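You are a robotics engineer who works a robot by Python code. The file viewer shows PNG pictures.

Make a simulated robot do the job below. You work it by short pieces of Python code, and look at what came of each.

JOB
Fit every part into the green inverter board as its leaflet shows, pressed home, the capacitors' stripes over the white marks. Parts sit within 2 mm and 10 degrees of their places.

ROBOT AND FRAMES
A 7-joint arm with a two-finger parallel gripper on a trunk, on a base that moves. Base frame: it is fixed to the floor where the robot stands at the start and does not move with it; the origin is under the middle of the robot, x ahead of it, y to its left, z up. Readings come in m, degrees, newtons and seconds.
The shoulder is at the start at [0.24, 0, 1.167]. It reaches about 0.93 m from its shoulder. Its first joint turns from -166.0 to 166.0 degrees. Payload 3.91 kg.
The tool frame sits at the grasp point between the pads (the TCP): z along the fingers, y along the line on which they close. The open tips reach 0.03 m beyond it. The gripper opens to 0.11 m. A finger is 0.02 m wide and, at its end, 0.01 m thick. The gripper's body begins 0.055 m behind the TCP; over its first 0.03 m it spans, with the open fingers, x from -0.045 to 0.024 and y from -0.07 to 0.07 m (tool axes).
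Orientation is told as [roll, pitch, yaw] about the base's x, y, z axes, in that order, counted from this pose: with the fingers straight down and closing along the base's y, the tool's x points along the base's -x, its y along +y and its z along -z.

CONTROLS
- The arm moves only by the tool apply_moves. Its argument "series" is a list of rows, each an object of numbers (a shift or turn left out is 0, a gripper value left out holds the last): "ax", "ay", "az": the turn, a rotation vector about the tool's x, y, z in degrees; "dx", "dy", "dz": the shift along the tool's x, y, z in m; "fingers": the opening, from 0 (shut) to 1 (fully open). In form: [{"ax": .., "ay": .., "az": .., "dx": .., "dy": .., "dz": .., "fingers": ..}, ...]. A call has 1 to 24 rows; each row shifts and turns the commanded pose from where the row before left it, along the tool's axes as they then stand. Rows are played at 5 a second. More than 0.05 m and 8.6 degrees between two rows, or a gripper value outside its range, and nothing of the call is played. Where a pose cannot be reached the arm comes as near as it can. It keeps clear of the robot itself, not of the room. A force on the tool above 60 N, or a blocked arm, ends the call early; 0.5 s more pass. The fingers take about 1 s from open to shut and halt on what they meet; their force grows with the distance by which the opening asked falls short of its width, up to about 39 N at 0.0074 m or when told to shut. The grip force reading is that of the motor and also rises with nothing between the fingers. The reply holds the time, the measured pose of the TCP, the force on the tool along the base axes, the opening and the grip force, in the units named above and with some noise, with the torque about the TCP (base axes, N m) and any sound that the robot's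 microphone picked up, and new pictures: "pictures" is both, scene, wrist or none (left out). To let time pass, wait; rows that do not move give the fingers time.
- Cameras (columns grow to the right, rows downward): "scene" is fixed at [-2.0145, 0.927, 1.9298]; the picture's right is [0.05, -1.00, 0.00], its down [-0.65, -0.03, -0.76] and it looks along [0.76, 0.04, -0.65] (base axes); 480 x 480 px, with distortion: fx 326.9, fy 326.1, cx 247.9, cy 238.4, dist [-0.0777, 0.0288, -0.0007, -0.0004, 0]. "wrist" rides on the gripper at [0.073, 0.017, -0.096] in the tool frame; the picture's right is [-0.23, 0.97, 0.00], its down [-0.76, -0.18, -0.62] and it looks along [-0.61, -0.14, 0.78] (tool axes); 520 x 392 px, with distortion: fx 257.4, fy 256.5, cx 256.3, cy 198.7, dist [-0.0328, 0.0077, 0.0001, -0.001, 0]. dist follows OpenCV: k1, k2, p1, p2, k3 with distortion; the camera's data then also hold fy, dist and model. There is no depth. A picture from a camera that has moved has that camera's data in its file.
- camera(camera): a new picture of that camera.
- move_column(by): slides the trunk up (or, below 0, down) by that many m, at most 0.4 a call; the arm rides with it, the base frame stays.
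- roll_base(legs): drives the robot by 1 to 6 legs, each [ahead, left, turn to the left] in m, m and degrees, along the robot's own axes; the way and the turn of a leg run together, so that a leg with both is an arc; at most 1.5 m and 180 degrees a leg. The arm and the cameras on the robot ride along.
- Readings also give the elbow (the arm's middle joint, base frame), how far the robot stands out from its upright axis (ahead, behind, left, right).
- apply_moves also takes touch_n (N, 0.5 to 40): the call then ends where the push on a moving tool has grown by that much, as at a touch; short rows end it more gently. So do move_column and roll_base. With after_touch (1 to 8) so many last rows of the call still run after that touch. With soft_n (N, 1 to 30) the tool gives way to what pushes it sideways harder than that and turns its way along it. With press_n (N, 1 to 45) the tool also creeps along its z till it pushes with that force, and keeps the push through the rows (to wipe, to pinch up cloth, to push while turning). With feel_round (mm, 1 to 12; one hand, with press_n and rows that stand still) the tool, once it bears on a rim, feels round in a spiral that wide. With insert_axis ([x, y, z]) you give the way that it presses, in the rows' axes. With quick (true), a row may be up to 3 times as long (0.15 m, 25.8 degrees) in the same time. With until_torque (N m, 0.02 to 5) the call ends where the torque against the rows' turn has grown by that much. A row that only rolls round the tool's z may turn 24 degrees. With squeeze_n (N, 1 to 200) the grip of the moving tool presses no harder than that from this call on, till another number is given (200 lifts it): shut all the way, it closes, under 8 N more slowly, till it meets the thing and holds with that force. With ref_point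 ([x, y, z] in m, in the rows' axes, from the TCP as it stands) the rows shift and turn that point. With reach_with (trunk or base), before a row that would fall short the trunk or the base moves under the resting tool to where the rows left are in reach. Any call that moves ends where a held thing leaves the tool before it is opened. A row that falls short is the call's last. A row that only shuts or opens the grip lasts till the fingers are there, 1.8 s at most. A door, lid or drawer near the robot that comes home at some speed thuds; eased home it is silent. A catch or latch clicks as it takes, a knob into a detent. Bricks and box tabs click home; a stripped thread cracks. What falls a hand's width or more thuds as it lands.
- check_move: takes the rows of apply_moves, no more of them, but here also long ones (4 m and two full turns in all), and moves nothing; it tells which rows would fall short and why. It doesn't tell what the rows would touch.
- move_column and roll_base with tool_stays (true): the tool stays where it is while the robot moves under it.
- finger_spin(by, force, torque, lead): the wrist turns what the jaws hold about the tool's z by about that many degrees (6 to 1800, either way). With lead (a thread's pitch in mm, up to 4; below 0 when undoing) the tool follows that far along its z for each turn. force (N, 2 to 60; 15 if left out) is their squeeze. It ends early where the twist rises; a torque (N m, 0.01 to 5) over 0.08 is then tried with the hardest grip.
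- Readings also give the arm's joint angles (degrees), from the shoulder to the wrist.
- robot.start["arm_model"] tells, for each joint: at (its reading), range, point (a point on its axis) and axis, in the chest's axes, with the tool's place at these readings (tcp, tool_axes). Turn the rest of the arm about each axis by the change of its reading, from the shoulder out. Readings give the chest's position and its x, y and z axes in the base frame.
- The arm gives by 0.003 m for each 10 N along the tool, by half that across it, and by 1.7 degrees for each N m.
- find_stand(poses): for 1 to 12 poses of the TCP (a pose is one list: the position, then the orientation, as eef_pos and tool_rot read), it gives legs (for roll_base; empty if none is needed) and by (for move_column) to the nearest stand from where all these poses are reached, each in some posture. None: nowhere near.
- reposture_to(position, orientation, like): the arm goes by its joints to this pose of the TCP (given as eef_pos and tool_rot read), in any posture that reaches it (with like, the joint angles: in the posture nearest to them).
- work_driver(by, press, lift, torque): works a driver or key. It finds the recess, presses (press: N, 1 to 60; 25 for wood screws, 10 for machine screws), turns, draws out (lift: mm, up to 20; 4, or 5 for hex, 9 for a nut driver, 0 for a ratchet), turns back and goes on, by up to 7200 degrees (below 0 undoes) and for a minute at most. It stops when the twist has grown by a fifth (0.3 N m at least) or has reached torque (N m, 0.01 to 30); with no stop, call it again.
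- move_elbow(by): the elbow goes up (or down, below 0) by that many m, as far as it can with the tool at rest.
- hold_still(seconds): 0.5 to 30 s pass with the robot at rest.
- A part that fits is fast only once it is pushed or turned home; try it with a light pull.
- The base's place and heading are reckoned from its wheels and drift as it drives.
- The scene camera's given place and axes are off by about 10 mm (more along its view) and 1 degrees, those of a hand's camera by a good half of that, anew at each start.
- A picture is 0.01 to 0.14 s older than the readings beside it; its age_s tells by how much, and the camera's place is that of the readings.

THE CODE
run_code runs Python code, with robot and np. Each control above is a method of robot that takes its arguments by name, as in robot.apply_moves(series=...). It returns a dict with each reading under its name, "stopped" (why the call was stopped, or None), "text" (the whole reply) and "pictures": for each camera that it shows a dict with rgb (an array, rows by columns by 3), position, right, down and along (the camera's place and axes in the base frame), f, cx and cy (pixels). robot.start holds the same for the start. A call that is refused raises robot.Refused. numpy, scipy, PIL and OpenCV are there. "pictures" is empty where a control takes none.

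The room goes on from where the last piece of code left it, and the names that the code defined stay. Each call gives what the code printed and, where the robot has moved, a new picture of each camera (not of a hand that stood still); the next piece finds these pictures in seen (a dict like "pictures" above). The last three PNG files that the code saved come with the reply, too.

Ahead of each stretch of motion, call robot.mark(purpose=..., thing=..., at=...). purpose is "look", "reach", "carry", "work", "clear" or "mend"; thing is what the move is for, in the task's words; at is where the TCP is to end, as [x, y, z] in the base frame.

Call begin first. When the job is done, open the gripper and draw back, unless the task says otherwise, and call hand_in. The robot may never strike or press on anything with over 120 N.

Request:
begin()

```text
The code runs in /workdir/runs/start0.
clock: 0.0
eef_pos: [0.5823, -0.2373, 1.2096]
tool_rot: [0.0, 0.0, 0.0]
force: [-0.1, 0.6, -0.3]
moment: [-0.02, -0.02, 0.01]
opening: 0.1101
gripper_force: 0.1
joint angles: [89.5, 102.7, -61.1, 107.1, -67.8, 112.7, -154.6]
elbow: [0.2739, -0.3467, 1.263]
trunk travel left (down, up): [-0.682, 0.0]
robot x, y, heading: [-0.0007, 0.0018, -0.2]
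stands out: [0.632, 0.34, 0.34, 0.416]
chest position: [0.1392, 0.0004, 1.1677]
chest axes: [[1.0, 0.0, 0.0], [0.0, 1.0, 0.0], [0.0, 0.0, 1.0]]
at 0 s; pictures: scene, wrist
```

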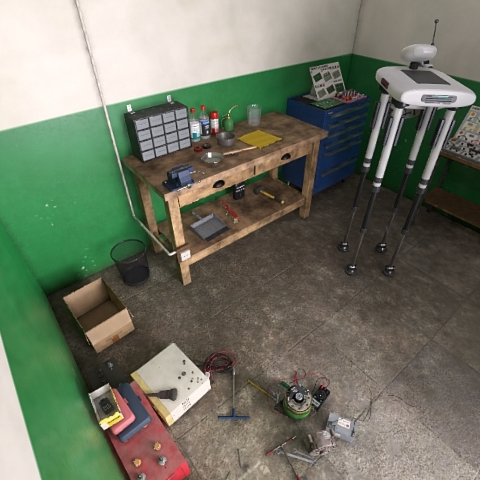

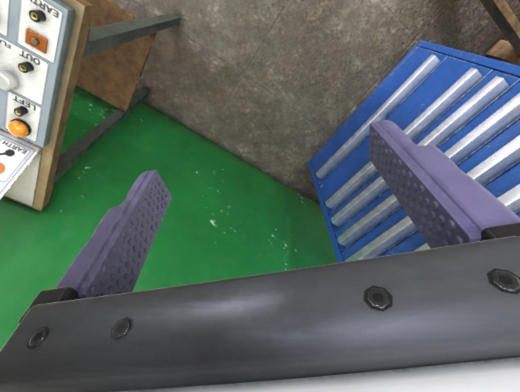

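```python
from PIL import Image
import cv2, json
st=robot.start
print(st.keys())
for k,v in st.items():
    if k!='pictures': print(k,v)
for c,p in st['pictures'].items():
    print(c,{k:v for k,v in p.items() if k!='rgb'})
im=st['pictures']['scene']['rgb']
Image.fromarray(im[40:200,270:430]).resize((1120,1120),Image.LANCZOS).save('a.png')
Image.fromarray(im).resize((1200,1200),Image.LANCZOS).save('b.png')
```

```text
dict_keys(['stopped', 'text', 'clock', 'eef_pos', 'tool_rot', 'force', 'moment', 'opening', 'gripper_force', 'joint angles', 'elbow', 'trunk travel left (down, up)', 'robot x, y, heading', 'stands out', 'chest position', 'chest axes', 'pictures', 'arm_model'])
stopped None
text clock: 0.0
eef_pos: [0.5823, -0.2373, 1.2096]
tool_rot: [0.0, 0.0, 0.0]
force: [-0.1, 0.6, -0.3]
moment: [-0.02, -0.02, 0.01]
opening: 0.1101
gripper_force: 0.1
joint angles: [89.5, 102.7, -61.1, 107.1, -67.8, 112.7, -154.6]
elbow: [0.2739, -0.3467, 1.263]
trunk travel left (down, up): [-0.682, 0.0]
robot x, y, heading: [-0.0007, 0.0018, -0.2]
stands out: [0.632, 0.34, 0.34, 0.416]
chest position: [0.1392, 0.0004, 1.1677]
chest axes: [[1.0, 0.0, 0.0], [0.0, 1.0, 0.0], [0.0, 0.0, 1.0]]
clock 0.0
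eef_pos [0.5823, -0.2373, 1.2096]
tool_rot [0.0, 0.0, 0.0]
force [-0.1, 0.6, -0.3]
moment [-0.02, -0.02, 0.01]
opening 0.1101
gripper_force 0.1
joint angles [89.5, 102.7, -61.1, 107.1, -67.8, 112.7, -154.6]
elbow [0.2739, -0.3467, 1.263]
trunk travel left (down, up) [-0.682, 0.0]
robot x, y, heading [-0.0007, 0.0018, -0.2]
stands out [0.632, 0.34, 0.34, 0.416]
chest position [0.1392, 0.0004, 1.1677]
chest axes [[1.0, 0.0, 0.0], [0.0, 1.0, 0.0], [0.0, 0.0, 1.0]]
arm_model {'at': [89.55, 102.7, -61.09, 107.12, -67.77, 112.71, -154.63], 'range': [[-164.0, 164.0], [-66.0, 124.0], [-147.0, 147.0], [2.0, 147.0], [-164.0, 164.0], [-115.0, 115.0], [-172.0, 172.0]], 'point': [[0.1, 0.0, 0.1], [0.1, 0.0, 0.0], [0.1008, -0.1054, 0.0238], [0.1336, -0.3472, 0.0958], [0.239, -0.3334, 0.1526], [0.443, -0.2366, 0.2471], [0.443, -0.2366, 0.1771]], 'axis': [[0.0, 0.0, -1.0], [-1.0, -0.0079, 0.0], [0.0077, -0.9755, 0.2199], [-0.485, 0.1887, 0.8539], [0.8335, 0.3953, 0.3861], [-0.4285, 0.9035, 0.0], [0.0, 0.0, -1.0]], 'slides': [False, False, False, False, False, False, False], 'tcp': [0.443, -0.2366, 0.0421], 'tool_axes': [[-1.0, 0.0, 0.0], [0.0, 1.0, 0.0], [0.0, 0.0, -1.0]]}
scene {'position': array([-2.0145,  0.927 ,  1.9298]), 'right': array([ 0.0503, -0.9987,  0.    ]), 'down': array([-0.649 , -0.0327, -0.76  ]), 'along': array([ 0.7591,  0.0383, -0.6499]), 'f': 326.9, 'cx': 247.9, 'cy': 238.4, 'fy': 326.1, 'dist': array([-0.0777,  0.0288, -0.0007, -0.0004,  0.    ]), 'model': 'radial', 'age_s': 0.04}
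wrist {'position': array([ 0.511 , -0.2192,  1.3047]), 'right': array([ 0.2289,  0.9734, -0.    ]), 'down': array([ 0.7618, -0.1791,  0.6225]), 'along': array([ 0.606 , -0.1425, -0.7826]), 'f': 257.4, 'cx': 256.3, 'cy': 198.7, 'fy': 256.5, 'dist': array([-0.0328,  0.0077,  0.0001, -0.001 ,  0.    ]), 'model': 'radial', 'age_s': 0.019}
at 0 s; pictures: a.png, b.png
```

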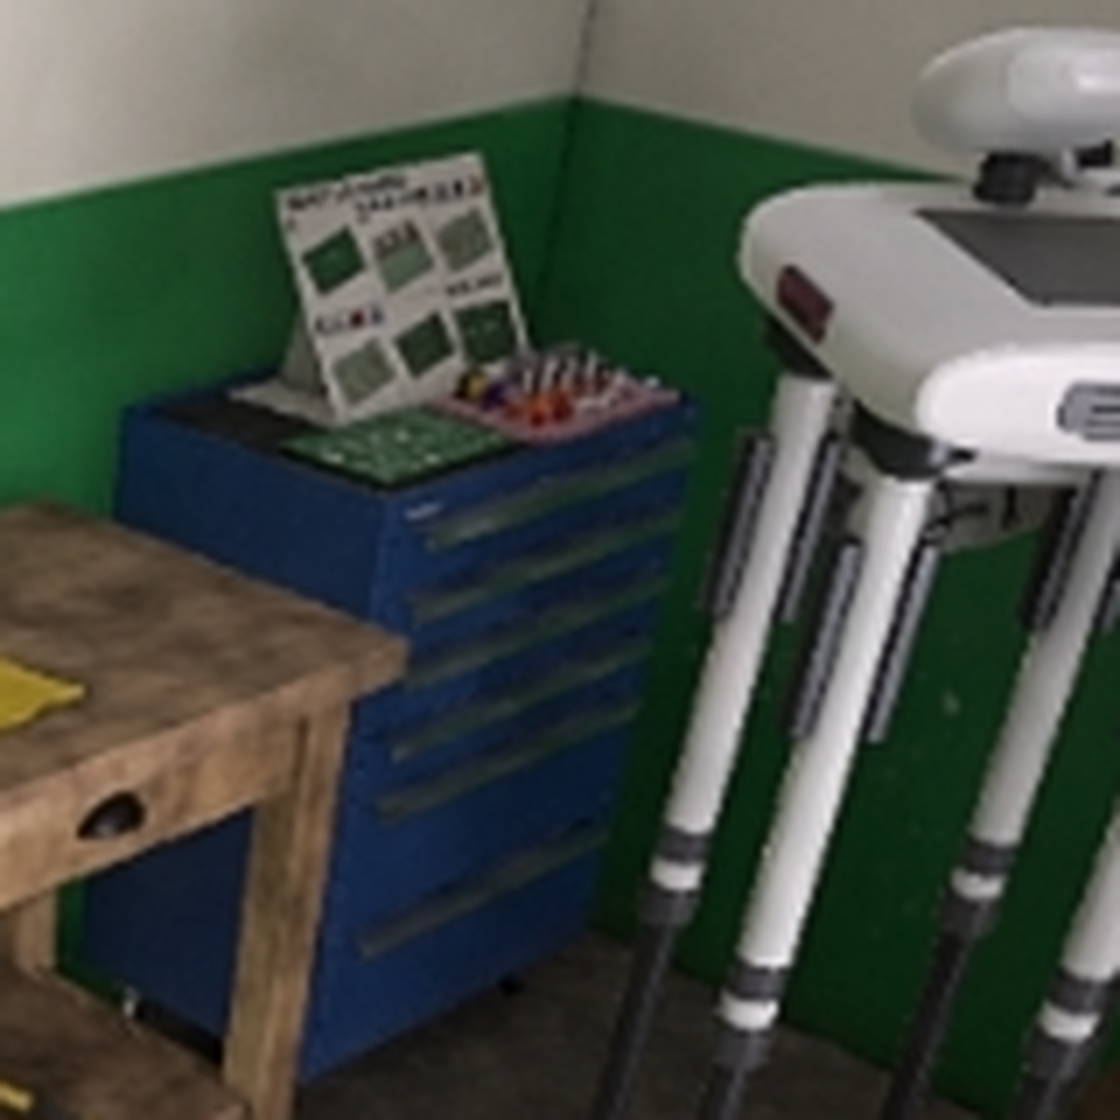

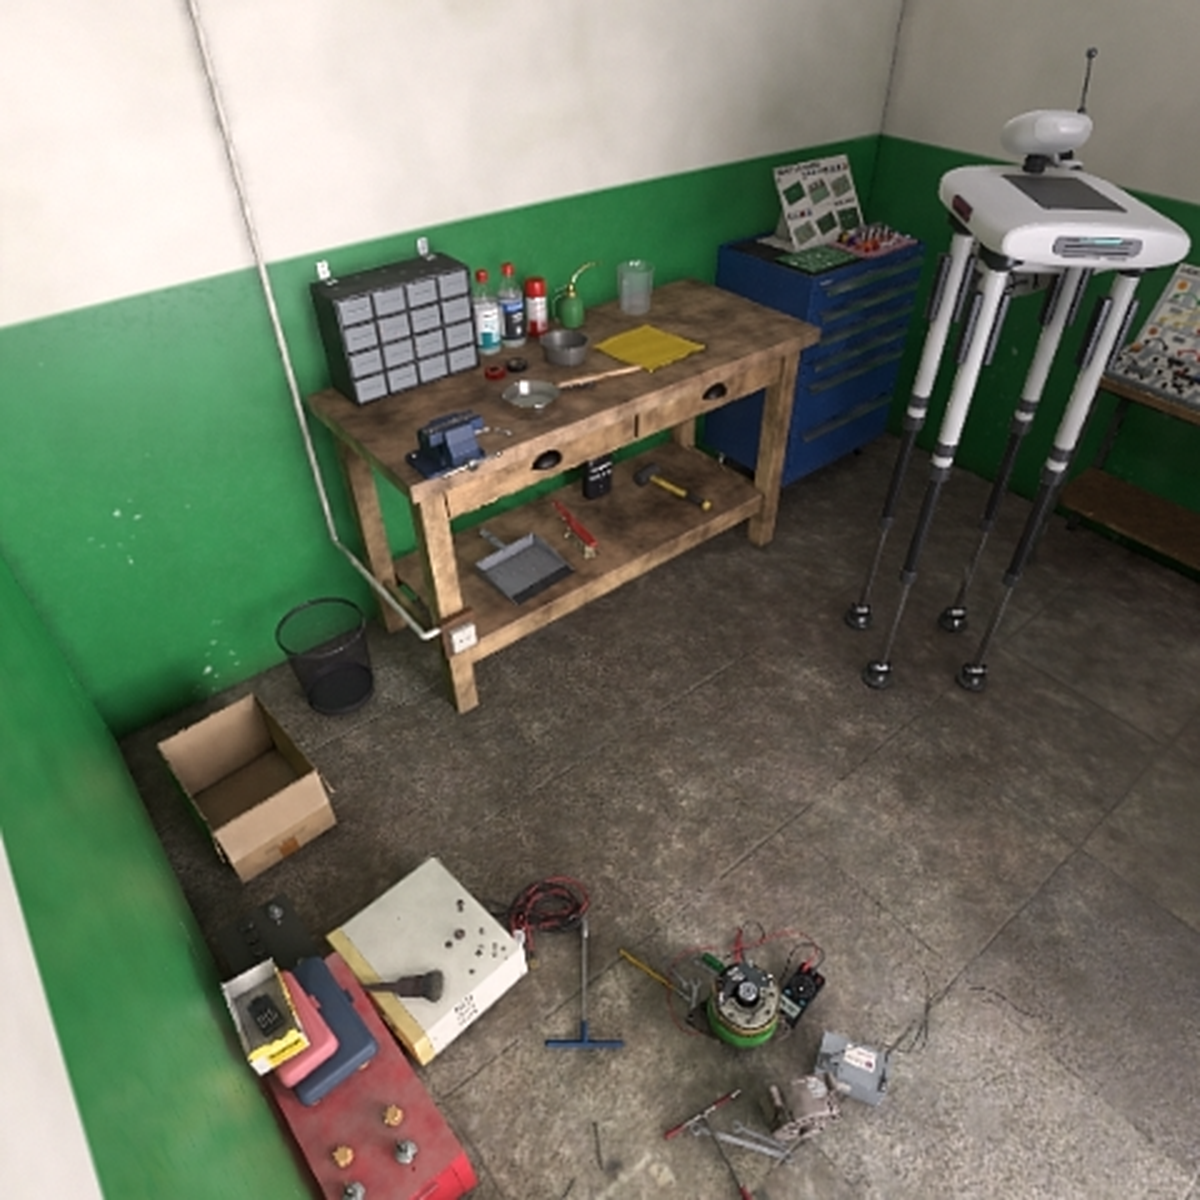

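```python
def K_of(p): return np.array([[p['f'],0,p['cx']],[0,p.get('fy',p['f']),p['cy']],[0,0,1.]])
def R_of(p): return np.stack([p['right'],p['down'],p['along']],1)  # cam->base
def ray(p,u,v):
    x=cv2.undistortPoints(np.array([[[u,v]]],float),K_of(p),np.array(p['dist'],float))[0,0]
    d=R_of(p)@np.array([x[0],x[1],1.]); return d/np.linalg.norm(d)
def onz(p,u,v,z):
    d=ray(p,u,v); o=np.array(p['position']); return o+d*(z-o[2])/d[2]
def proj(p,X):
    X=np.atleast_2d(np.array(X,float)); c=(X-np.array(p['position']))@R_of(p)
    return cv2.projectPoints(c,np.zeros(3),np.zeros(3),K_of(p),np.array(p['dist'],float))[0][:,0]
def tri(obs):
    A=np.zeros((3,3));b=np.zeros(3)
    for p,u,v in obs:
        d=ray(p,u,v);M=np.eye(3)-np.outer(d,d);A+=M;b+=M@np.array(p['position'])
    X=np.linalg.solve(A,b)
    return X,[np.round(proj(p,X)[0]-[u,v],1) for p,u,v in obs]
S=st['pictures']['scene'];W=st['pictures']['wrist']
def z7(x,y): return (270+x/7-0.5,40+y/7-0.5)
for name,px in dict(fl_top=(385,497),fr_top=(700,400),bl_top=(125,408),fl_bot=(305,1085),fr_bot=(590,935),caster=(510,990)).items():
    u,v=z7(*px)
    print(name,[np.round(onz(S,u,v,z),3) for z in (0,0.06,0.8,0.9,1.0)])
for name,px in dict(f1=(343,246),f2=(351,270),f3=(381,247),f4=(389,271),bleg=(304,216),bleg2=(187,284)).items():
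    print(name,np.round(onz(S,*px,0.02),3))
for px in [(420,41),(308,163),(339,262),(519,70)]:
    print(px,[np.round(onz(W,*px,z),3) for z in (0,0.06,0.8,0.9,1.0)])
Image.fromarray(W['rgb']).resize((1300,980),Image.LANCZOS).save('a.png')
```

```text
fl_top [array([ 3.704, -0.108,  0.   ]), array([ 3.526, -0.076,  0.06 ]), array([1.333, 0.321, 0.8  ]), array([1.037, 0.375, 0.9  ]), array([0.741, 0.428, 1.   ])]
fr_top [array([ 4.585, -1.099,  0.   ]), array([ 4.38 , -1.036,  0.06 ]), array([ 1.849, -0.259,  0.8  ]), array([ 1.507, -0.154,  0.9  ]), array([ 1.165, -0.049,  1.   ])]
bl_top [array([ 4.361,  0.503, -0.   ]), array([4.163, 0.516, 0.06 ]), array([1.718, 0.679, 0.8  ]), array([1.388, 0.701, 0.9  ]), array([1.057, 0.723, 1.   ])]
fl_bot [array([1.008, 0.372, 0.   ]), array([0.914, 0.39 , 0.06 ]), array([-0.245,  0.602,  0.8  ]), array([-0.402,  0.631,  0.9  ]), array([-0.558,  0.66 ,  1.   ])]
fr_bot [array([ 1.514, -0.171,  0.   ]), array([ 1.404, -0.137,  0.06 ]), array([0.051, 0.284, 0.8  ]), array([-0.132,  0.341,  0.9  ]), array([-0.315,  0.398,  1.   ])]
caster [array([1.318e+00, 1.000e-03, 0.000e+00]), array([1.214, 0.03 , 0.06 ]), array([-0.063,  0.385,  0.8  ]), array([-0.236,  0.433,  0.9  ]), array([-0.409,  0.481,  1.   ])]
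f1 [0.155 0.198 0.02 ]
f2 [-0.138  0.182  0.02 ]
f3 [ 0.158 -0.14   0.02 ]
f4 [-0.136 -0.131  0.02 ]
bleg [0.582 0.507 0.02 ]
bleg2 [-0.352  1.484  0.02 ]
(420, 41) [array([0.817, 0.453, 0.   ]), array([0.803, 0.422, 0.06 ]), array([0.629, 0.041, 0.8  ]), array([ 0.606, -0.011,  0.9  ]), array([ 0.583, -0.062,  1.   ])]
(308, 163) [array([ 1.33 , -0.101,  0.   ]), array([ 1.292, -0.107,  0.06 ]), array([ 0.828, -0.174,  0.8  ]), array([ 0.765, -0.183,  0.9  ]), array([ 0.702, -0.192,  1.   ])]
(339, 262) [array([2.316, 0.046, 0.   ]), array([2.233, 0.034, 0.06 ]), array([ 1.209, -0.117,  0.8  ]), array([ 1.071, -0.137,  0.9  ]), array([ 0.933, -0.157,  1.   ])]
(519, 70) [array([1.045, 0.936, 0.   ]), array([1.02 , 0.883, 0.06 ]), array([0.718, 0.228, 0.8  ]), array([0.677, 0.139, 0.9  ]), array([0.636, 0.051, 1.   ])]
at 0 s; pictures: a.png
```

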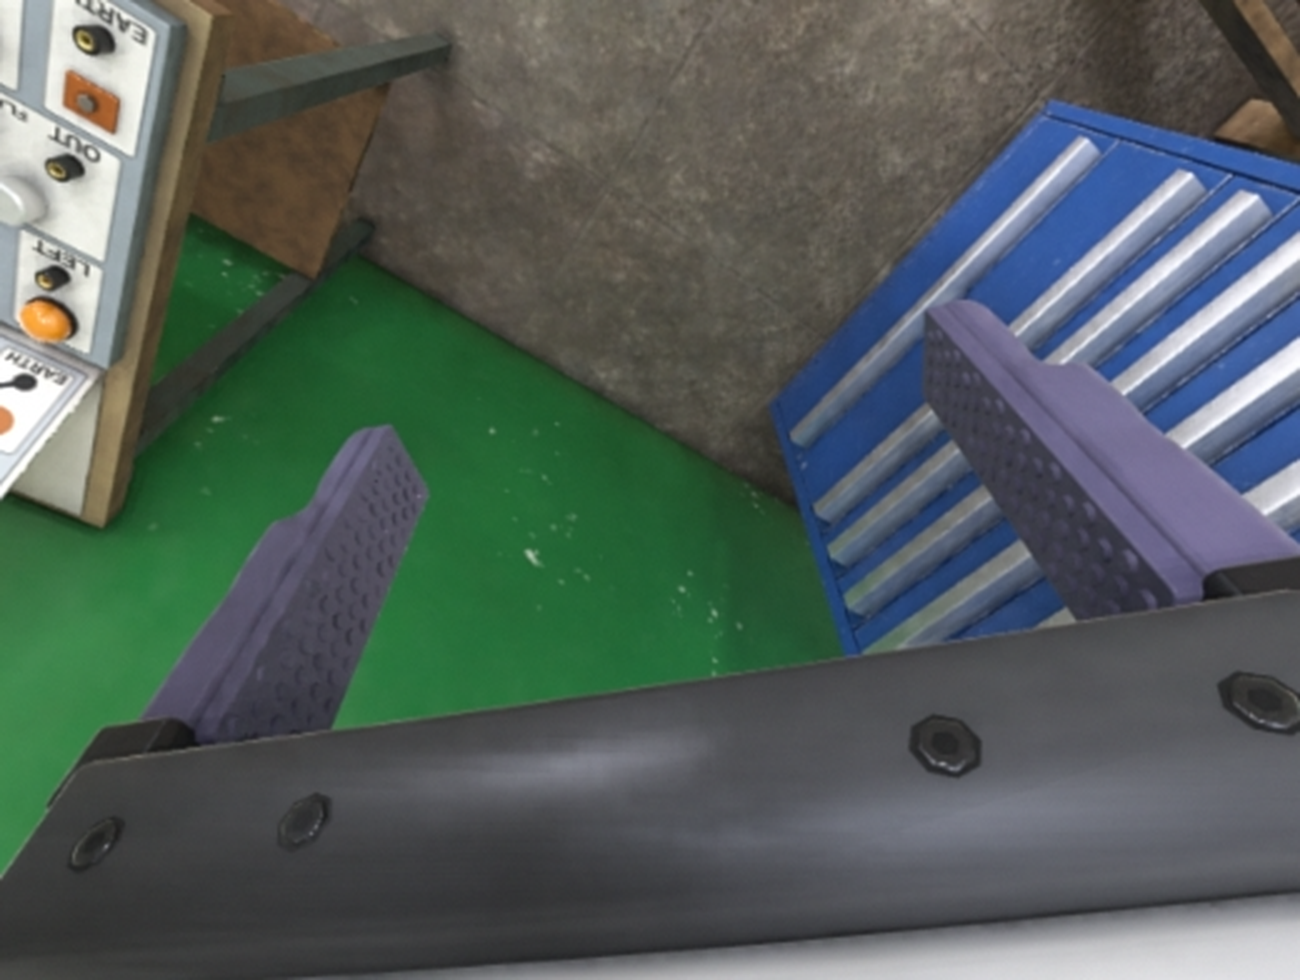

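```python
FL,e=tri([(S,*z7(300,1090)),(W,420,41)]);print(FL,e)
FR,e=tri([(S,*z7(590,935)),(W,308,163)]);print(FR,e)
# top height from vertical above the corner
for nm,P,px in [('fl',FL,(385,497)),('fr',FR,(700,400))]:
    for z in (0.85,0.9,0.95,1.0,1.05):
        print(nm,z,np.round(proj(S,[P[0],P[1],z])[0],1),np.round(z7(*px),1))
for z in (0.9,0.95,1.0):
  print(z)
  for name,px in dict(fl_top=(385,497),fr_top=(700,400),bl_top=(125,408),b1=(280,442),b2=(385,483),b3=(515,440),b4=(420,408),m1=(430,405),m2=(530,445),m3=(685,397),l1=(338,425),l2=(530,350)).items():
    print('  ',name,np.round(onz(S,*z7(*px),z),3))
```

```text
[0.79749716 0.40621916 0.11535604] [array([0.9, 0.9]), array([3.1, 1.3])]
[ 1.25461287 -0.1024922   0.13400032] [array([0.9, 0.7]), array([2.3, 1. ])]
fl 0.85 [323.7 125.5] [324.5 110.5]
fl 0.9 [324.5 119.9] [324.5 110.5]
fl 0.95 [325.3 114.2] [324.5 110.5]
fl 1.0 [326.2 108.3] [324.5 110.5]
fl 1.05 [327.  102.3] [324.5 110.5]
fr 0.85 [369.3 109.6] [369.5  96.6]
fr 0.9 [370.4 104.5] [369.5  96.6]
fr 0.95 [371.6  99.3] [369.5  96.6]
fr 1.0 [372.8  94. ] [369.5  96.6]
fr 1.05 [374.   88.6] [369.5  96.6]
0.9
   fl_top [1.037 0.375 0.9  ]
   fr_top [ 1.507 -0.154  0.9  ]
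   bl_top [1.388 0.701 0.9  ]
   b1 [1.252 0.492 0.9  ]
   b2 [1.092 0.367 0.9  ]
   b3 [1.291 0.158 0.9  ]
   b4 [1.424 0.272 0.9  ]
   m1 [1.44  0.255 0.9  ]
   m2 [1.271 0.141 0.9  ]
   m3 [ 1.519 -0.135  0.9  ]
   l1 [1.334 0.401 0.9  ]
   l2 [1.737 0.055 0.9  ]
0.95
   fl_top [0.889 0.401 0.95 ]
   fr_top [ 1.336 -0.102  0.95 ]
   bl_top [1.222 0.712 0.95 ]
   b1 [1.093 0.513 0.95 ]
   b2 [0.942 0.394 0.95 ]
   b3 [1.131 0.196 0.95 ]
   b4 [1.257 0.304 0.95 ]
   m1 [1.272 0.288 0.95 ]
   m2 [1.112 0.179 0.95 ]
   m3 [ 1.348 -0.083  0.95 ]
   l1 [1.172 0.427 0.95 ]
   l2 [1.555 0.098 0.95 ]
1.0
   fl_top [0.741 0.428 1.   ]
   fr_top [ 1.165 -0.049  1.   ]
   bl_top [1.057 0.723 1.   ]
   b1 [0.934 0.534 1.   ]
   b2 [0.791 0.422 1.   ]
   b3 [0.97  0.233 1.   ]
   b4 [1.09  0.336 1.   ]
   m1 [1.104 0.321 1.   ]
   m2 [0.952 0.217 1.   ]
   m3 [ 1.176 -0.032  1.   ]
   l1 [1.009 0.452 1.   ]
   l2 [1.372 0.14  1.   ]
at 0 s; pictures: none, as the robot has not moved
```

```python
for px in [(178,21),(148,94)]:
    print('table leg',np.round(onz(W,*px,0),3))
for px in [(87,8),(42,210)]:
    print('table top',[np.round(onz(W,*px,z),3) for z in (0.7,0.75,0.8,0.85)])
for px in [(1100/2.5,378/2.5),(1199/2.5,415/2.5),(1072/2.5,530/2.5)]:
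    print('table scene',[np.round(onz(S,*px,z),3) for z in (0,0.7,0.75,0.8,0.85)])
print('bench corner',[np.round(onz(S,820/2.5,328/2.5,z),3) for z in (0.8,0.85,0.9)])
print('bench corner',[np.round(onz(S,412/2.5,487/2.5,z),3) for z in (0.8,0.85,0.9)])
for name,px in dict(b1=(280,442),b2=(385,483),b3=(515,440),b4=(420,408),m1=(430,405),m2=(530,445),m3=(685,397),l1=(338,425),l2=(530,365),fl=(385,497),fr=(700,400),bl=(125,408)).items():
    X=onz(S,*z7(*px),0.98); d=X[:2]-np.array([1.02,0.16]); n=np.array([np.cos(np.radians(42)),np.sin(np.radians(42))]); t=np.array([-n[1],n[0]])
    print(name,np.round(X,3),'in,left',np.round([d@n,d@t],3))
# leaflet top: ray in cabinet coords
for name,px in dict(TL=(275,192),TR=(478,152)).items():
    for z in (1.15,1.2,1.25,1.3):
        X=onz(S,*z7(*px),z); d=X[:2]-np.array([1.02,0.16]);print(name,z,np.round([d@n,d@t],3))
ims=[robot.camera(camera='scene')['pictures']['scene']['rgb'].astype(float) for i in range(8)]
m=np.mean(ims,0).astype(np.uint8)
Image.fromarray(m[55:120,295:375]).resize((1280,1040),Image.BICUBIC).save('a.png')
```

```text
table leg [ 0.51  -0.558  0.   ]
table leg [ 0.756 -0.824  0.   ]
table top [array([ 0.449, -0.537,  0.7  ]), array([ 0.454, -0.511,  0.75 ]), array([ 0.459, -0.485,  0.8  ]), array([ 0.464, -0.458,  0.85 ])]
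table top [array([ 0.869, -1.   ,  0.7  ]), array([ 0.839, -0.936,  0.75 ]), array([ 0.809, -0.871,  0.8  ]), array([ 0.78 , -0.807,  0.85 ])]
table scene [array([ 2.223, -1.512,  0.   ]), array([ 0.686, -0.627,  0.7  ]), array([ 0.576, -0.564,  0.75 ]), array([ 0.466, -0.501,  0.8  ]), array([ 0.356, -0.438,  0.85 ])]
table scene [array([ 1.825, -1.871,  0.   ]), array([ 0.432, -0.856,  0.7  ]), array([ 0.333, -0.784,  0.75 ]), array([ 0.233, -0.711,  0.8  ]), array([ 0.134, -0.639,  0.85 ])]
table scene [array([ 0.75 , -0.797,  0.   ]), array([-0.253, -0.172,  0.7  ]), array([-0.324, -0.127,  0.75 ]), array([-0.396, -0.083,  0.8  ]), array([-0.467, -0.038,  0.85 ])]
bench corner [array([0.795, 0.362, 0.8  ]), array([0.671, 0.387, 0.85 ]), array([0.547, 0.412, 0.9  ])]
bench corner [array([-0.295,  1.542,  0.8  ]), array([-0.371,  1.515,  0.85 ]), array([-0.447,  1.487,  0.9  ])]
b1 [0.998 0.525 0.98 ] in,left [0.228 0.286]
b2 [0.851 0.411 0.98 ] in,left [0.042 0.299]
b3 [1.034 0.218 0.98 ] in,left [0.049 0.034]
b4 [1.157 0.323 0.98 ] in,left [0.211 0.029]
m1 [1.172 0.307 0.98 ] in,left [0.211 0.008]
m2 [1.016 0.202 0.98 ] in,left [0.025 0.034]
m3 [ 1.245 -0.052  0.98 ] in,left [ 0.025 -0.308]
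l1 [1.074 0.442 0.98 ] in,left [0.229 0.173]
l2 [1.371 0.137 0.98 ] in,left [ 0.245 -0.252]
fl [0.8   0.417 0.98 ] in,left [0.009 0.339]
fr [ 1.234 -0.07   0.98 ] in,left [ 0.005 -0.314]
bl [1.123 0.718 0.98 ] in,left [0.45  0.346]
TL 1.15 [ 0.648 -0.135]
TL 1.2 [0.494 0.041]
TL 1.25 [0.341 0.216]
TL 1.3 [0.188 0.391]
TR 1.15 [ 0.644 -0.592]
TR 1.2 [ 0.491 -0.387]
TR 1.25 [ 0.338 -0.183]
TR 1.3 [0.185 0.022]
at 0 s; pictures: a.png
```

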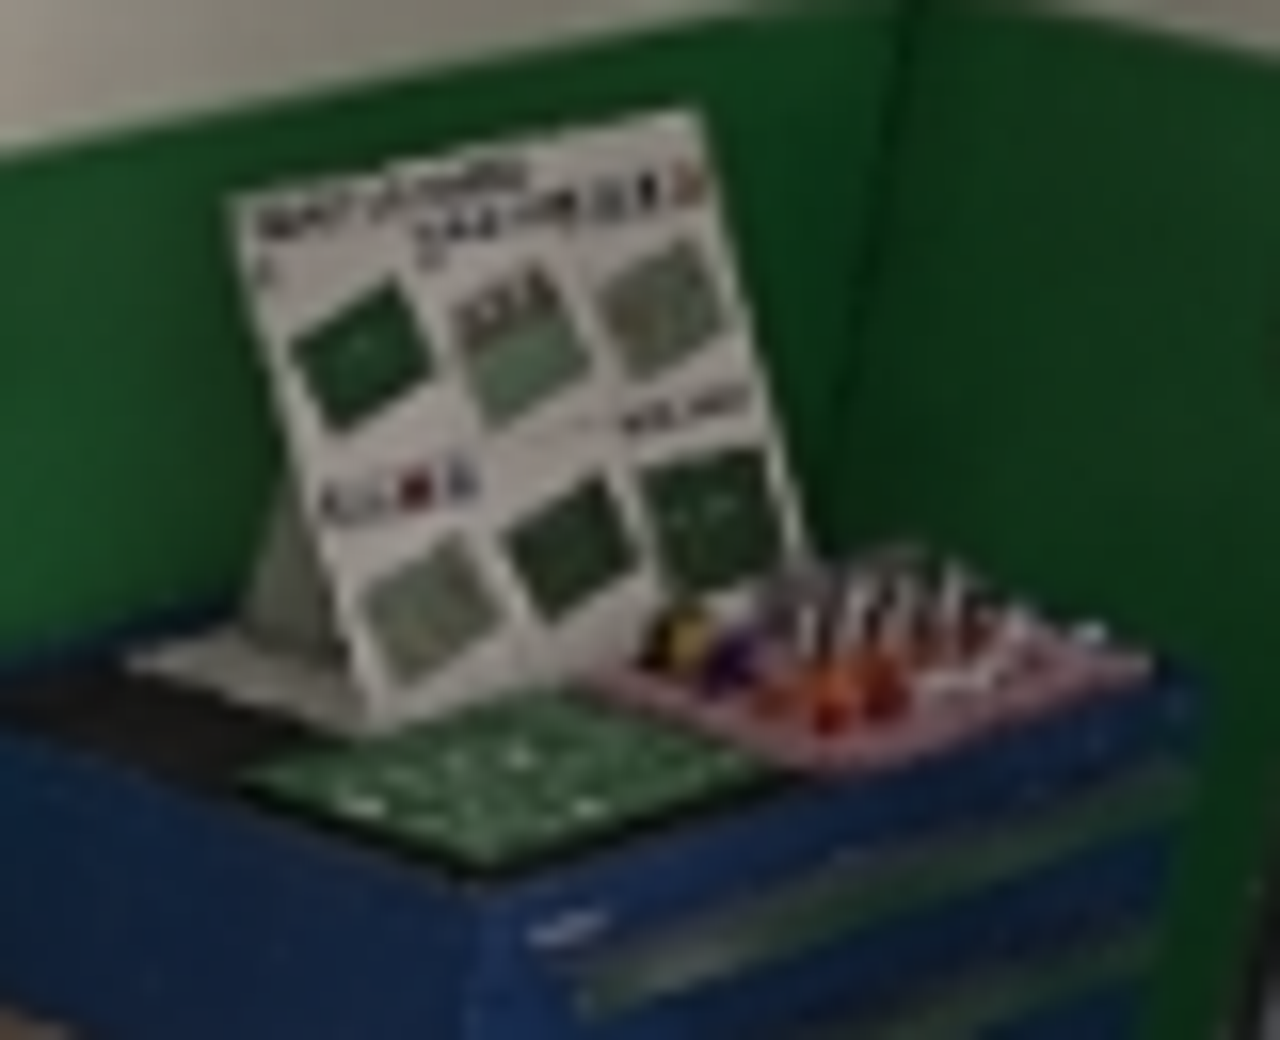

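```python
robot.mark(purpose="reach",thing="green inverter board and its parts on the cabinet",at=[1.03,0.2,1.21])
r=robot.roll_base(legs=[[0.42,-0.19,42]])
print(r['text'])
```

```text
clock: 3.1
eef_pos: [1.0448, 0.1867, 1.2095]
tool_rot: [0.0, 0.0, 42.0]
force: [0.3, 0.0, 0.5]
moment: [-0.03, 0.01, 0.01]
opening: 0.1101
gripper_force: 0.0
joint angles: [89.6, 102.7, -61.1, 107.1, -67.8, 112.7, -154.6]
elbow: [0.887, -0.1028, 1.2651]
trunk travel left (down, up): [-0.682, 0.0]
robot x, y, heading: [0.4493, -0.0277, 42.1]
stands out: [0.632, 0.34, 0.34, 0.416]
chest position: [0.5565, 0.067, 1.1673]
chest axes: [[0.7433, 0.669, -0.0004], [-0.669, 0.7433, 0.0001], [0.0003, 0.0002, 1.0]]
at 3 s; pictures: scene, wrist
```

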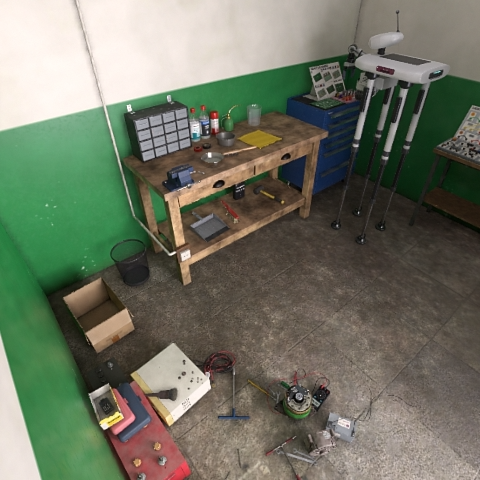

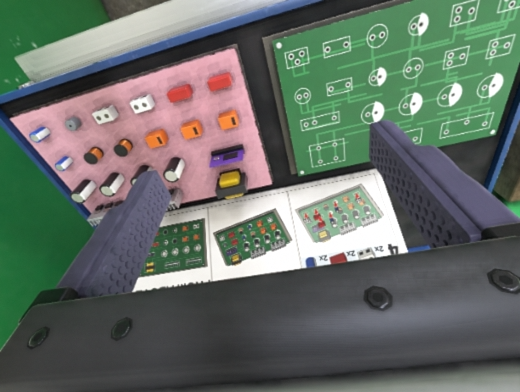

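```python
def grab(n=6):
    ps=[robot.camera(camera='wrist')['pictures']['wrist'] for i in range(n)]
    p=dict(ps[-1]); p['rgb']=np.mean([q['rgb'].astype(float) for q in ps],0)
    for k in ('position','right','down','along'): p[k]=np.mean([q[k] for q in ps],0)
    return p
def save(im,name,s=1,rot=False):
    im=np.clip(im,0,255).astype(np.uint8)
    if rot: im=im[::-1,::-1]
    I=Image.fromarray(np.ascontiguousarray(im)); I.resize((int(I.width*s),int(I.height*s)),Image.BICUBIC).save(name)
V={}
V['a']=grab()
print({k:v for k,v in V['a'].items() if k!='rgb'})
save(V['a']['rgb'][:300],'a.png',3,True)
```

```text
{'position': array([0.9787, 0.152 , 1.3043]), 'right': array([-4.816e-01,  8.765e-01,  1.000e-04]), 'down': array([0.6853, 0.3764, 0.6234]), 'along': array([ 0.5463,  0.3003, -0.7819]), 'f': 257.4, 'cx': 256.3, 'cy': 198.7, 'fy': 256.5, 'dist': array([-0.0328,  0.0077,  0.0001, -0.001 ,  0.    ]), 'model': 'radial', 'age_s': 0.019}
at 3 s; pictures: a.png
```

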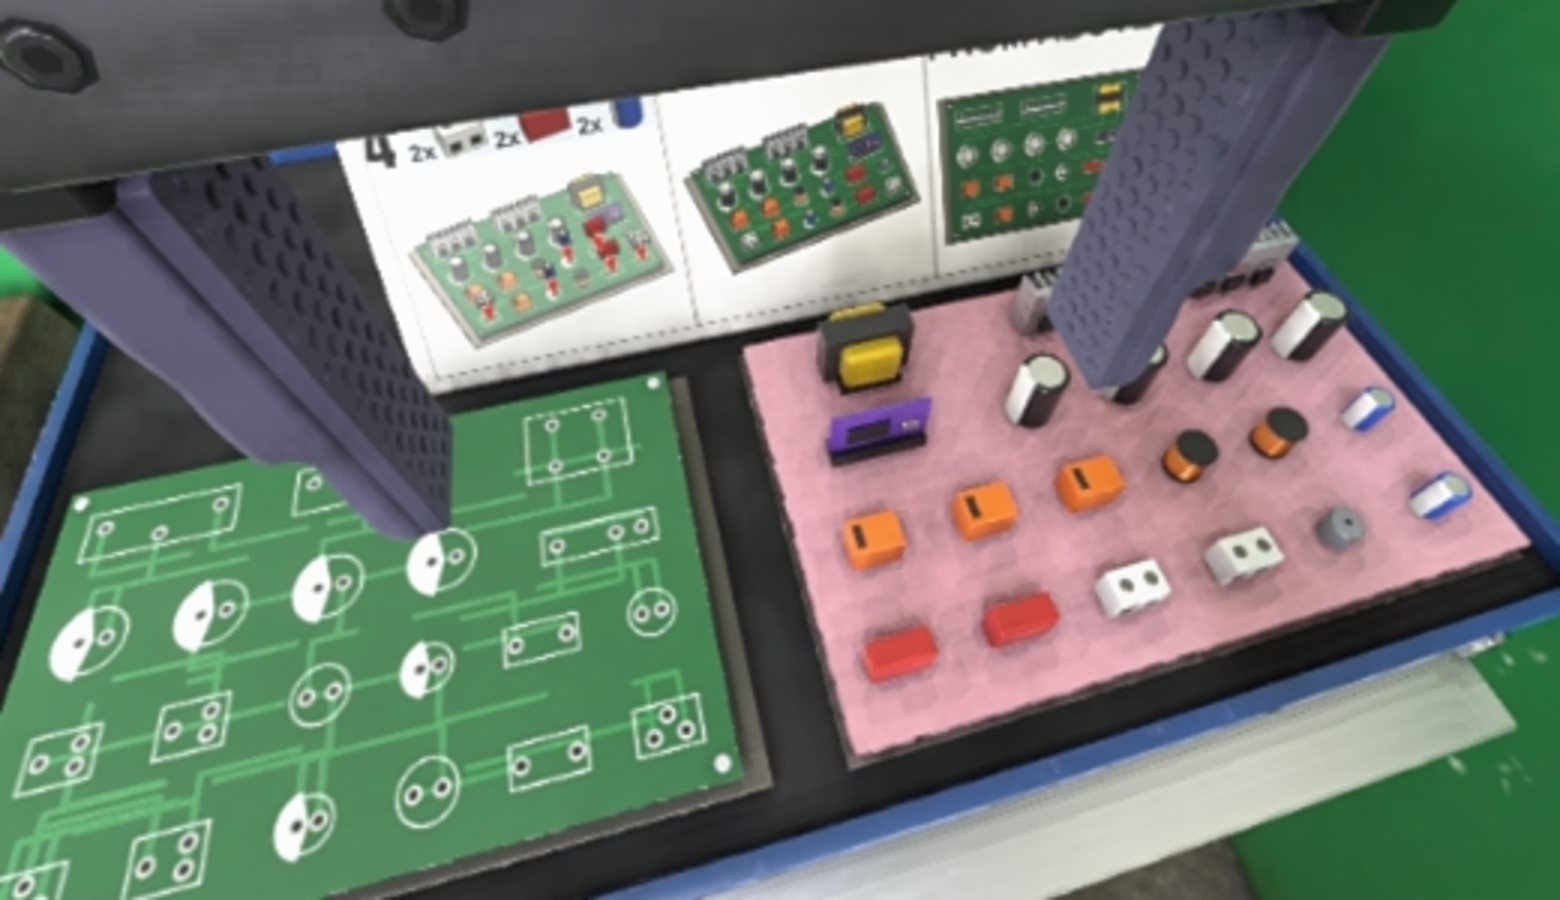

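```python
from scipy.spatial.transform import Rotation as Ro, Slerp
R0=np.diag([-1.,1,-1])
def Rz(a): return Ro.from_euler('z',a,degrees=True).as_matrix()
def Ry(a): return Ro.from_euler('y',a,degrees=True).as_matrix()
def Rx(a): return Ro.from_euler('x',a,degrees=True).as_matrix()
HC=42.0; OC=np.array([1.02,0.16,0]); RC=Rz(HC)
def toC(X): return (np.array(X)-OC)@RC
def frC(c): return OC+np.array(c)@RC.T
def Rtool(rpy): return Ro.from_euler('xyz',rpy,degrees=True).as_matrix()@R0
def RinC(yaw=0,fwd=0,spin=0): return RC@Rz(yaw)@Ry(-fwd)@Rz(spin)@R0
def un(x,y,s=3,h=300,w=520): return (w-(x+0.5)/s-0.5, h-(y+0.5)/s-0.5)
for nm,px in dict(bBL=(81,503),bBR=(654,383),bFR=(722,763),fBL=(745,348),fFL=(855,757),fFR=(1528,545),lBL=(432,392)).items():
    print(nm,[np.round(toC(onz(V['a'],*un(*px),z)),3) for z in (0.98,0.99)])
last=r
cmd={'p':np.array(r['eef_pos']),'R':Rtool(r['tool_rot'])}
print(toC(cmd['p']))
def rows_for(poses,p=None,R=None):
    p=cmd['p'] if p is None else p; R=cmd['R'] if R is None else R
    rows=[]
    for q,Q,f in poses:
        d=R.T@(q-p); a=Ro.from_matrix(R.T@Q).as_rotvec(degrees=True)
        row=dict(dx=float(d[0]),dy=float(d[1]),dz=float(d[2]),ax=float(a[0]),ay=float(a[1]),az=float(a[2]))
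        if f is not None: row['fingers']=float(np.clip(f,0,1))
        rows.append(row); p,R=q,Q
    return rows
def line(q,Q,n=None,f=None,step=0.04,astep=7.5,p=None,R=None,ease=True):
    p=cmd['p'] if p is None else p; R=cmd['R'] if R is None else R
    a=Ro.from_matrix(R.T@Q).as_rotvec()
    k=1.0
    if n is None: n=max(1,int(np.ceil(max(np.linalg.norm(q-p)/step,np.degrees(np.linalg.norm(a))/astep))))
    return [(p+(q-p)*t,R@Ro.from_rotvec(a*t).as_matrix(),f) for t in np.arange(1,n+1)/n]
Q=RinC(0,42,13); camC=np.array([0.02,-0.01,1.225])
q=frC(camC)-Q@np.array([0.073,0.017,-0.096])
print(toC(q))
ps=line(q,Q)
print(len(ps),robot.check_move(series=rows_for(ps))['text'])
```

```text
bBL [array([0.175, 0.303, 0.98 ]), array([0.169, 0.294, 0.99 ])]
bBR [array([0.181, 0.04 , 0.98 ]), array([0.174, 0.039, 0.99 ])]
bFR [array([0.01 , 0.036, 0.98 ]), array([0.009, 0.036, 0.99 ])]
fBL [array([ 0.191, -0.008,  0.98 ]), array([ 0.184, -0.007,  0.99 ])]
fFL [array([ 0.001, -0.012,  0.98 ]), array([-0.   , -0.011,  0.99 ])]
fFR [array([ 0.009, -0.321,  0.98 ]), array([ 0.008, -0.31 ,  0.99 ])]
lBL [array([0.2  , 0.148, 0.98 ]), array([0.193, 0.144, 0.99 ])]
[0.03629578 0.00324753 1.2095    ]
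[ 0.13993761 -0.01014286  1.20381157]
6 every row is in reach
at 3 s; pictures: scene, wrist
```

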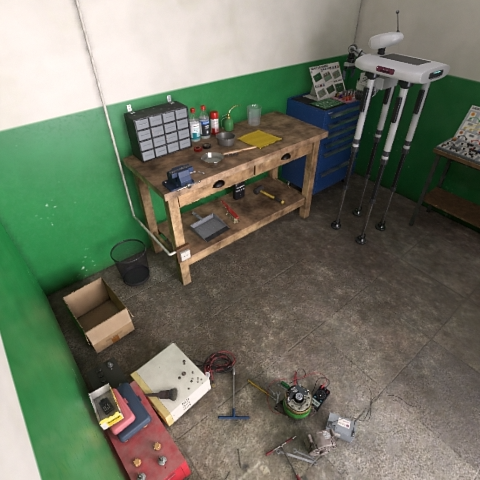

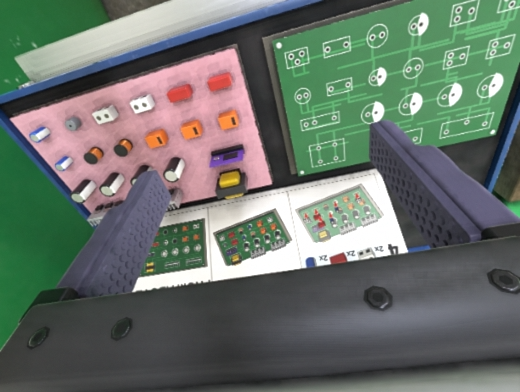

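```python
def play(poses,pictures='none',**kw):
    global last
    r=robot.apply_moves(series=rows_for(poses),pictures=pictures,**kw)
    if r['stopped']:
        cmd['p']=np.array(r['eef_pos']); cmd['R']=Rtool(r['tool_rot'])
    else:
        cmd['p']=poses[-1][0].copy(); cmd['R']=poses[-1][1].copy()
    last=r; return r
def brief(r):
    print('t',r['clock'],'C',np.round(toC(r['eef_pos']),4),'cmd',np.round(toC(cmd['p']),4),'rot',r['tool_rot'],'F',r['force'],'M',r['moment'],'open',r['opening'],'gf',r['gripper_force'],'stop',r['stopped'],'J',r['joint angles'])
Q=RinC(0,40,13); camC=np.array([0.0,-0.05,1.22])
q=frC(camC)-Q@np.array([0.073,0.017,-0.096])
robot.mark(purpose="look",thing="leaflet",at=q.tolist())
r=play(line(q,Q)); brief(r)
V['leaf']=grab(10)
save(V['leaf']['rgb'][:300],'a.png',3,True)
```

```text
t 4.7 C [ 0.1075 -0.0413  1.1971] cmd [ 0.1191 -0.0501  1.1946] rot [-8.0, -33.3, 54.9] F [-0.4, 0.2, 1.0] M [0.0, 0.0, 0.02] open 0.1101 gf 0.1 stop None J [94.8, 88.8, -57.9, 113.3, -89.8, 87.8, -172.2]
at 5 s; pictures: scene, wrist, a.png
```

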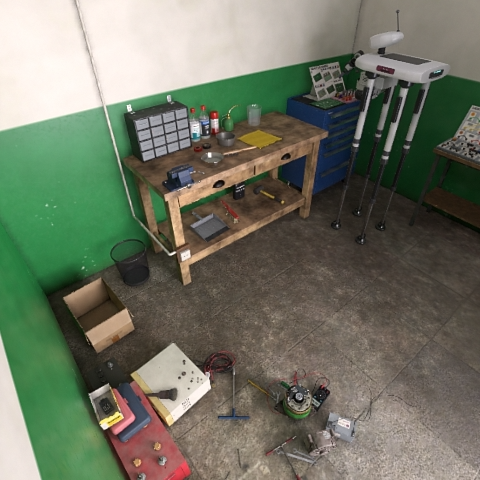

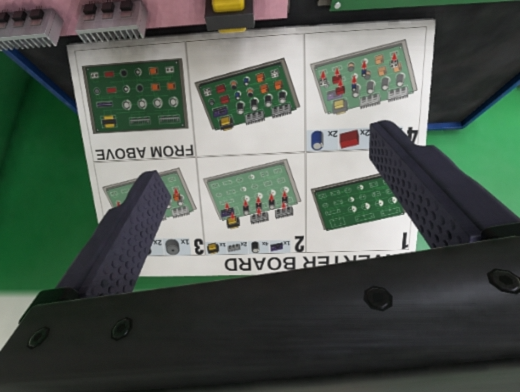

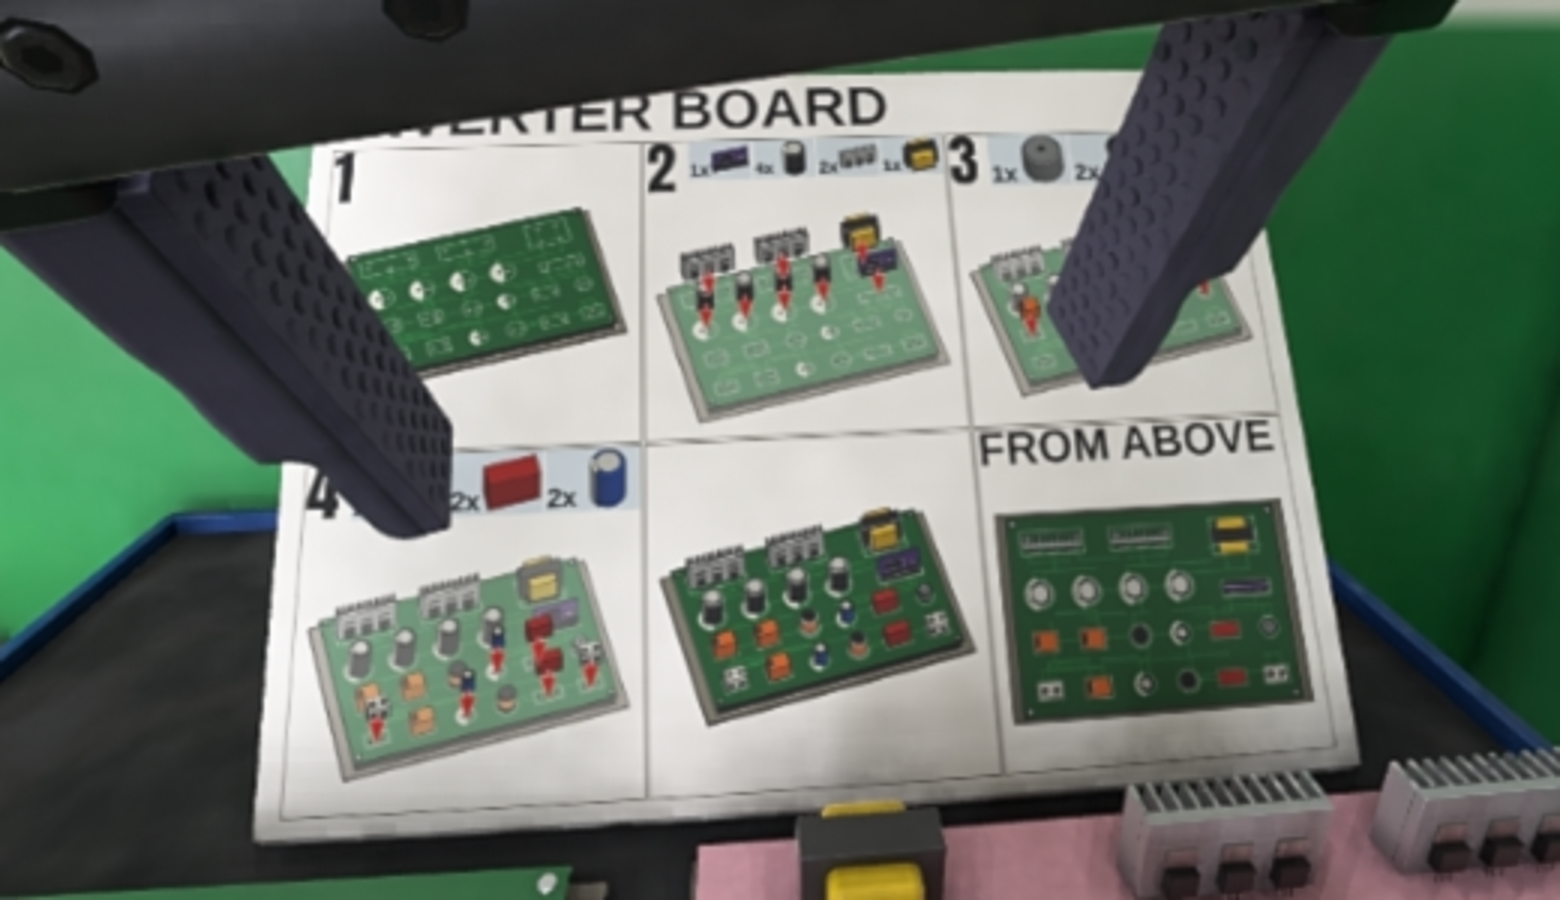

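```python
V['leaf']=grab(20)
im=V['leaf']['rgb'][:300][::-1,::-1]
def sharp(im,s=1.0,k=1.0):
    return im+k*(im-cv2.GaussianBlur(im,(0,0),s))
save(sharp(im[155:250,320:450]),'a.png',10)
save(sharp(im[155:250,210:335]),'b.png',10)
save(sharp(im[40:145,210:335]),'c.png',10)
print(last['text'])
```

```text
clock: 4.7
eef_pos: [1.1275, 0.2012, 1.1971]
tool_rot: [-8.0, -33.3, 54.9]
force: [-0.4, 0.2, 1.0]
moment: [0.0, 0.0, 0.02]
opening: 0.1101
gripper_force: 0.1
joint angles: [94.8, 88.8, -57.9, 113.3, -89.8, 87.8, -172.2]
elbow: [0.8723, -0.137, 1.1816]
out of reach, approached as far as the arm can: row 6 (row 6: joint 7 at its end (1 is at the shoulder); short by 0.014 m and 6.0 degrees)
joints allow a turn about the tool's z of: [340.0, 0.0]
trunk travel left (down, up): [-0.682, 0.0]
robot x, y, heading: [0.4496, -0.0277, 42.1]
stands out: [0.688, 0.34, 0.34, 0.422]
chest position: [0.5558, 0.0655, 1.1691]
chest axes: [[0.7432, 0.6691, 0.0001], [-0.6691, 0.7432, -0.0001], [-0.0002, -0.0001, 1.0]]
at 5 s; pictures: a.png, b.png, c.png
```

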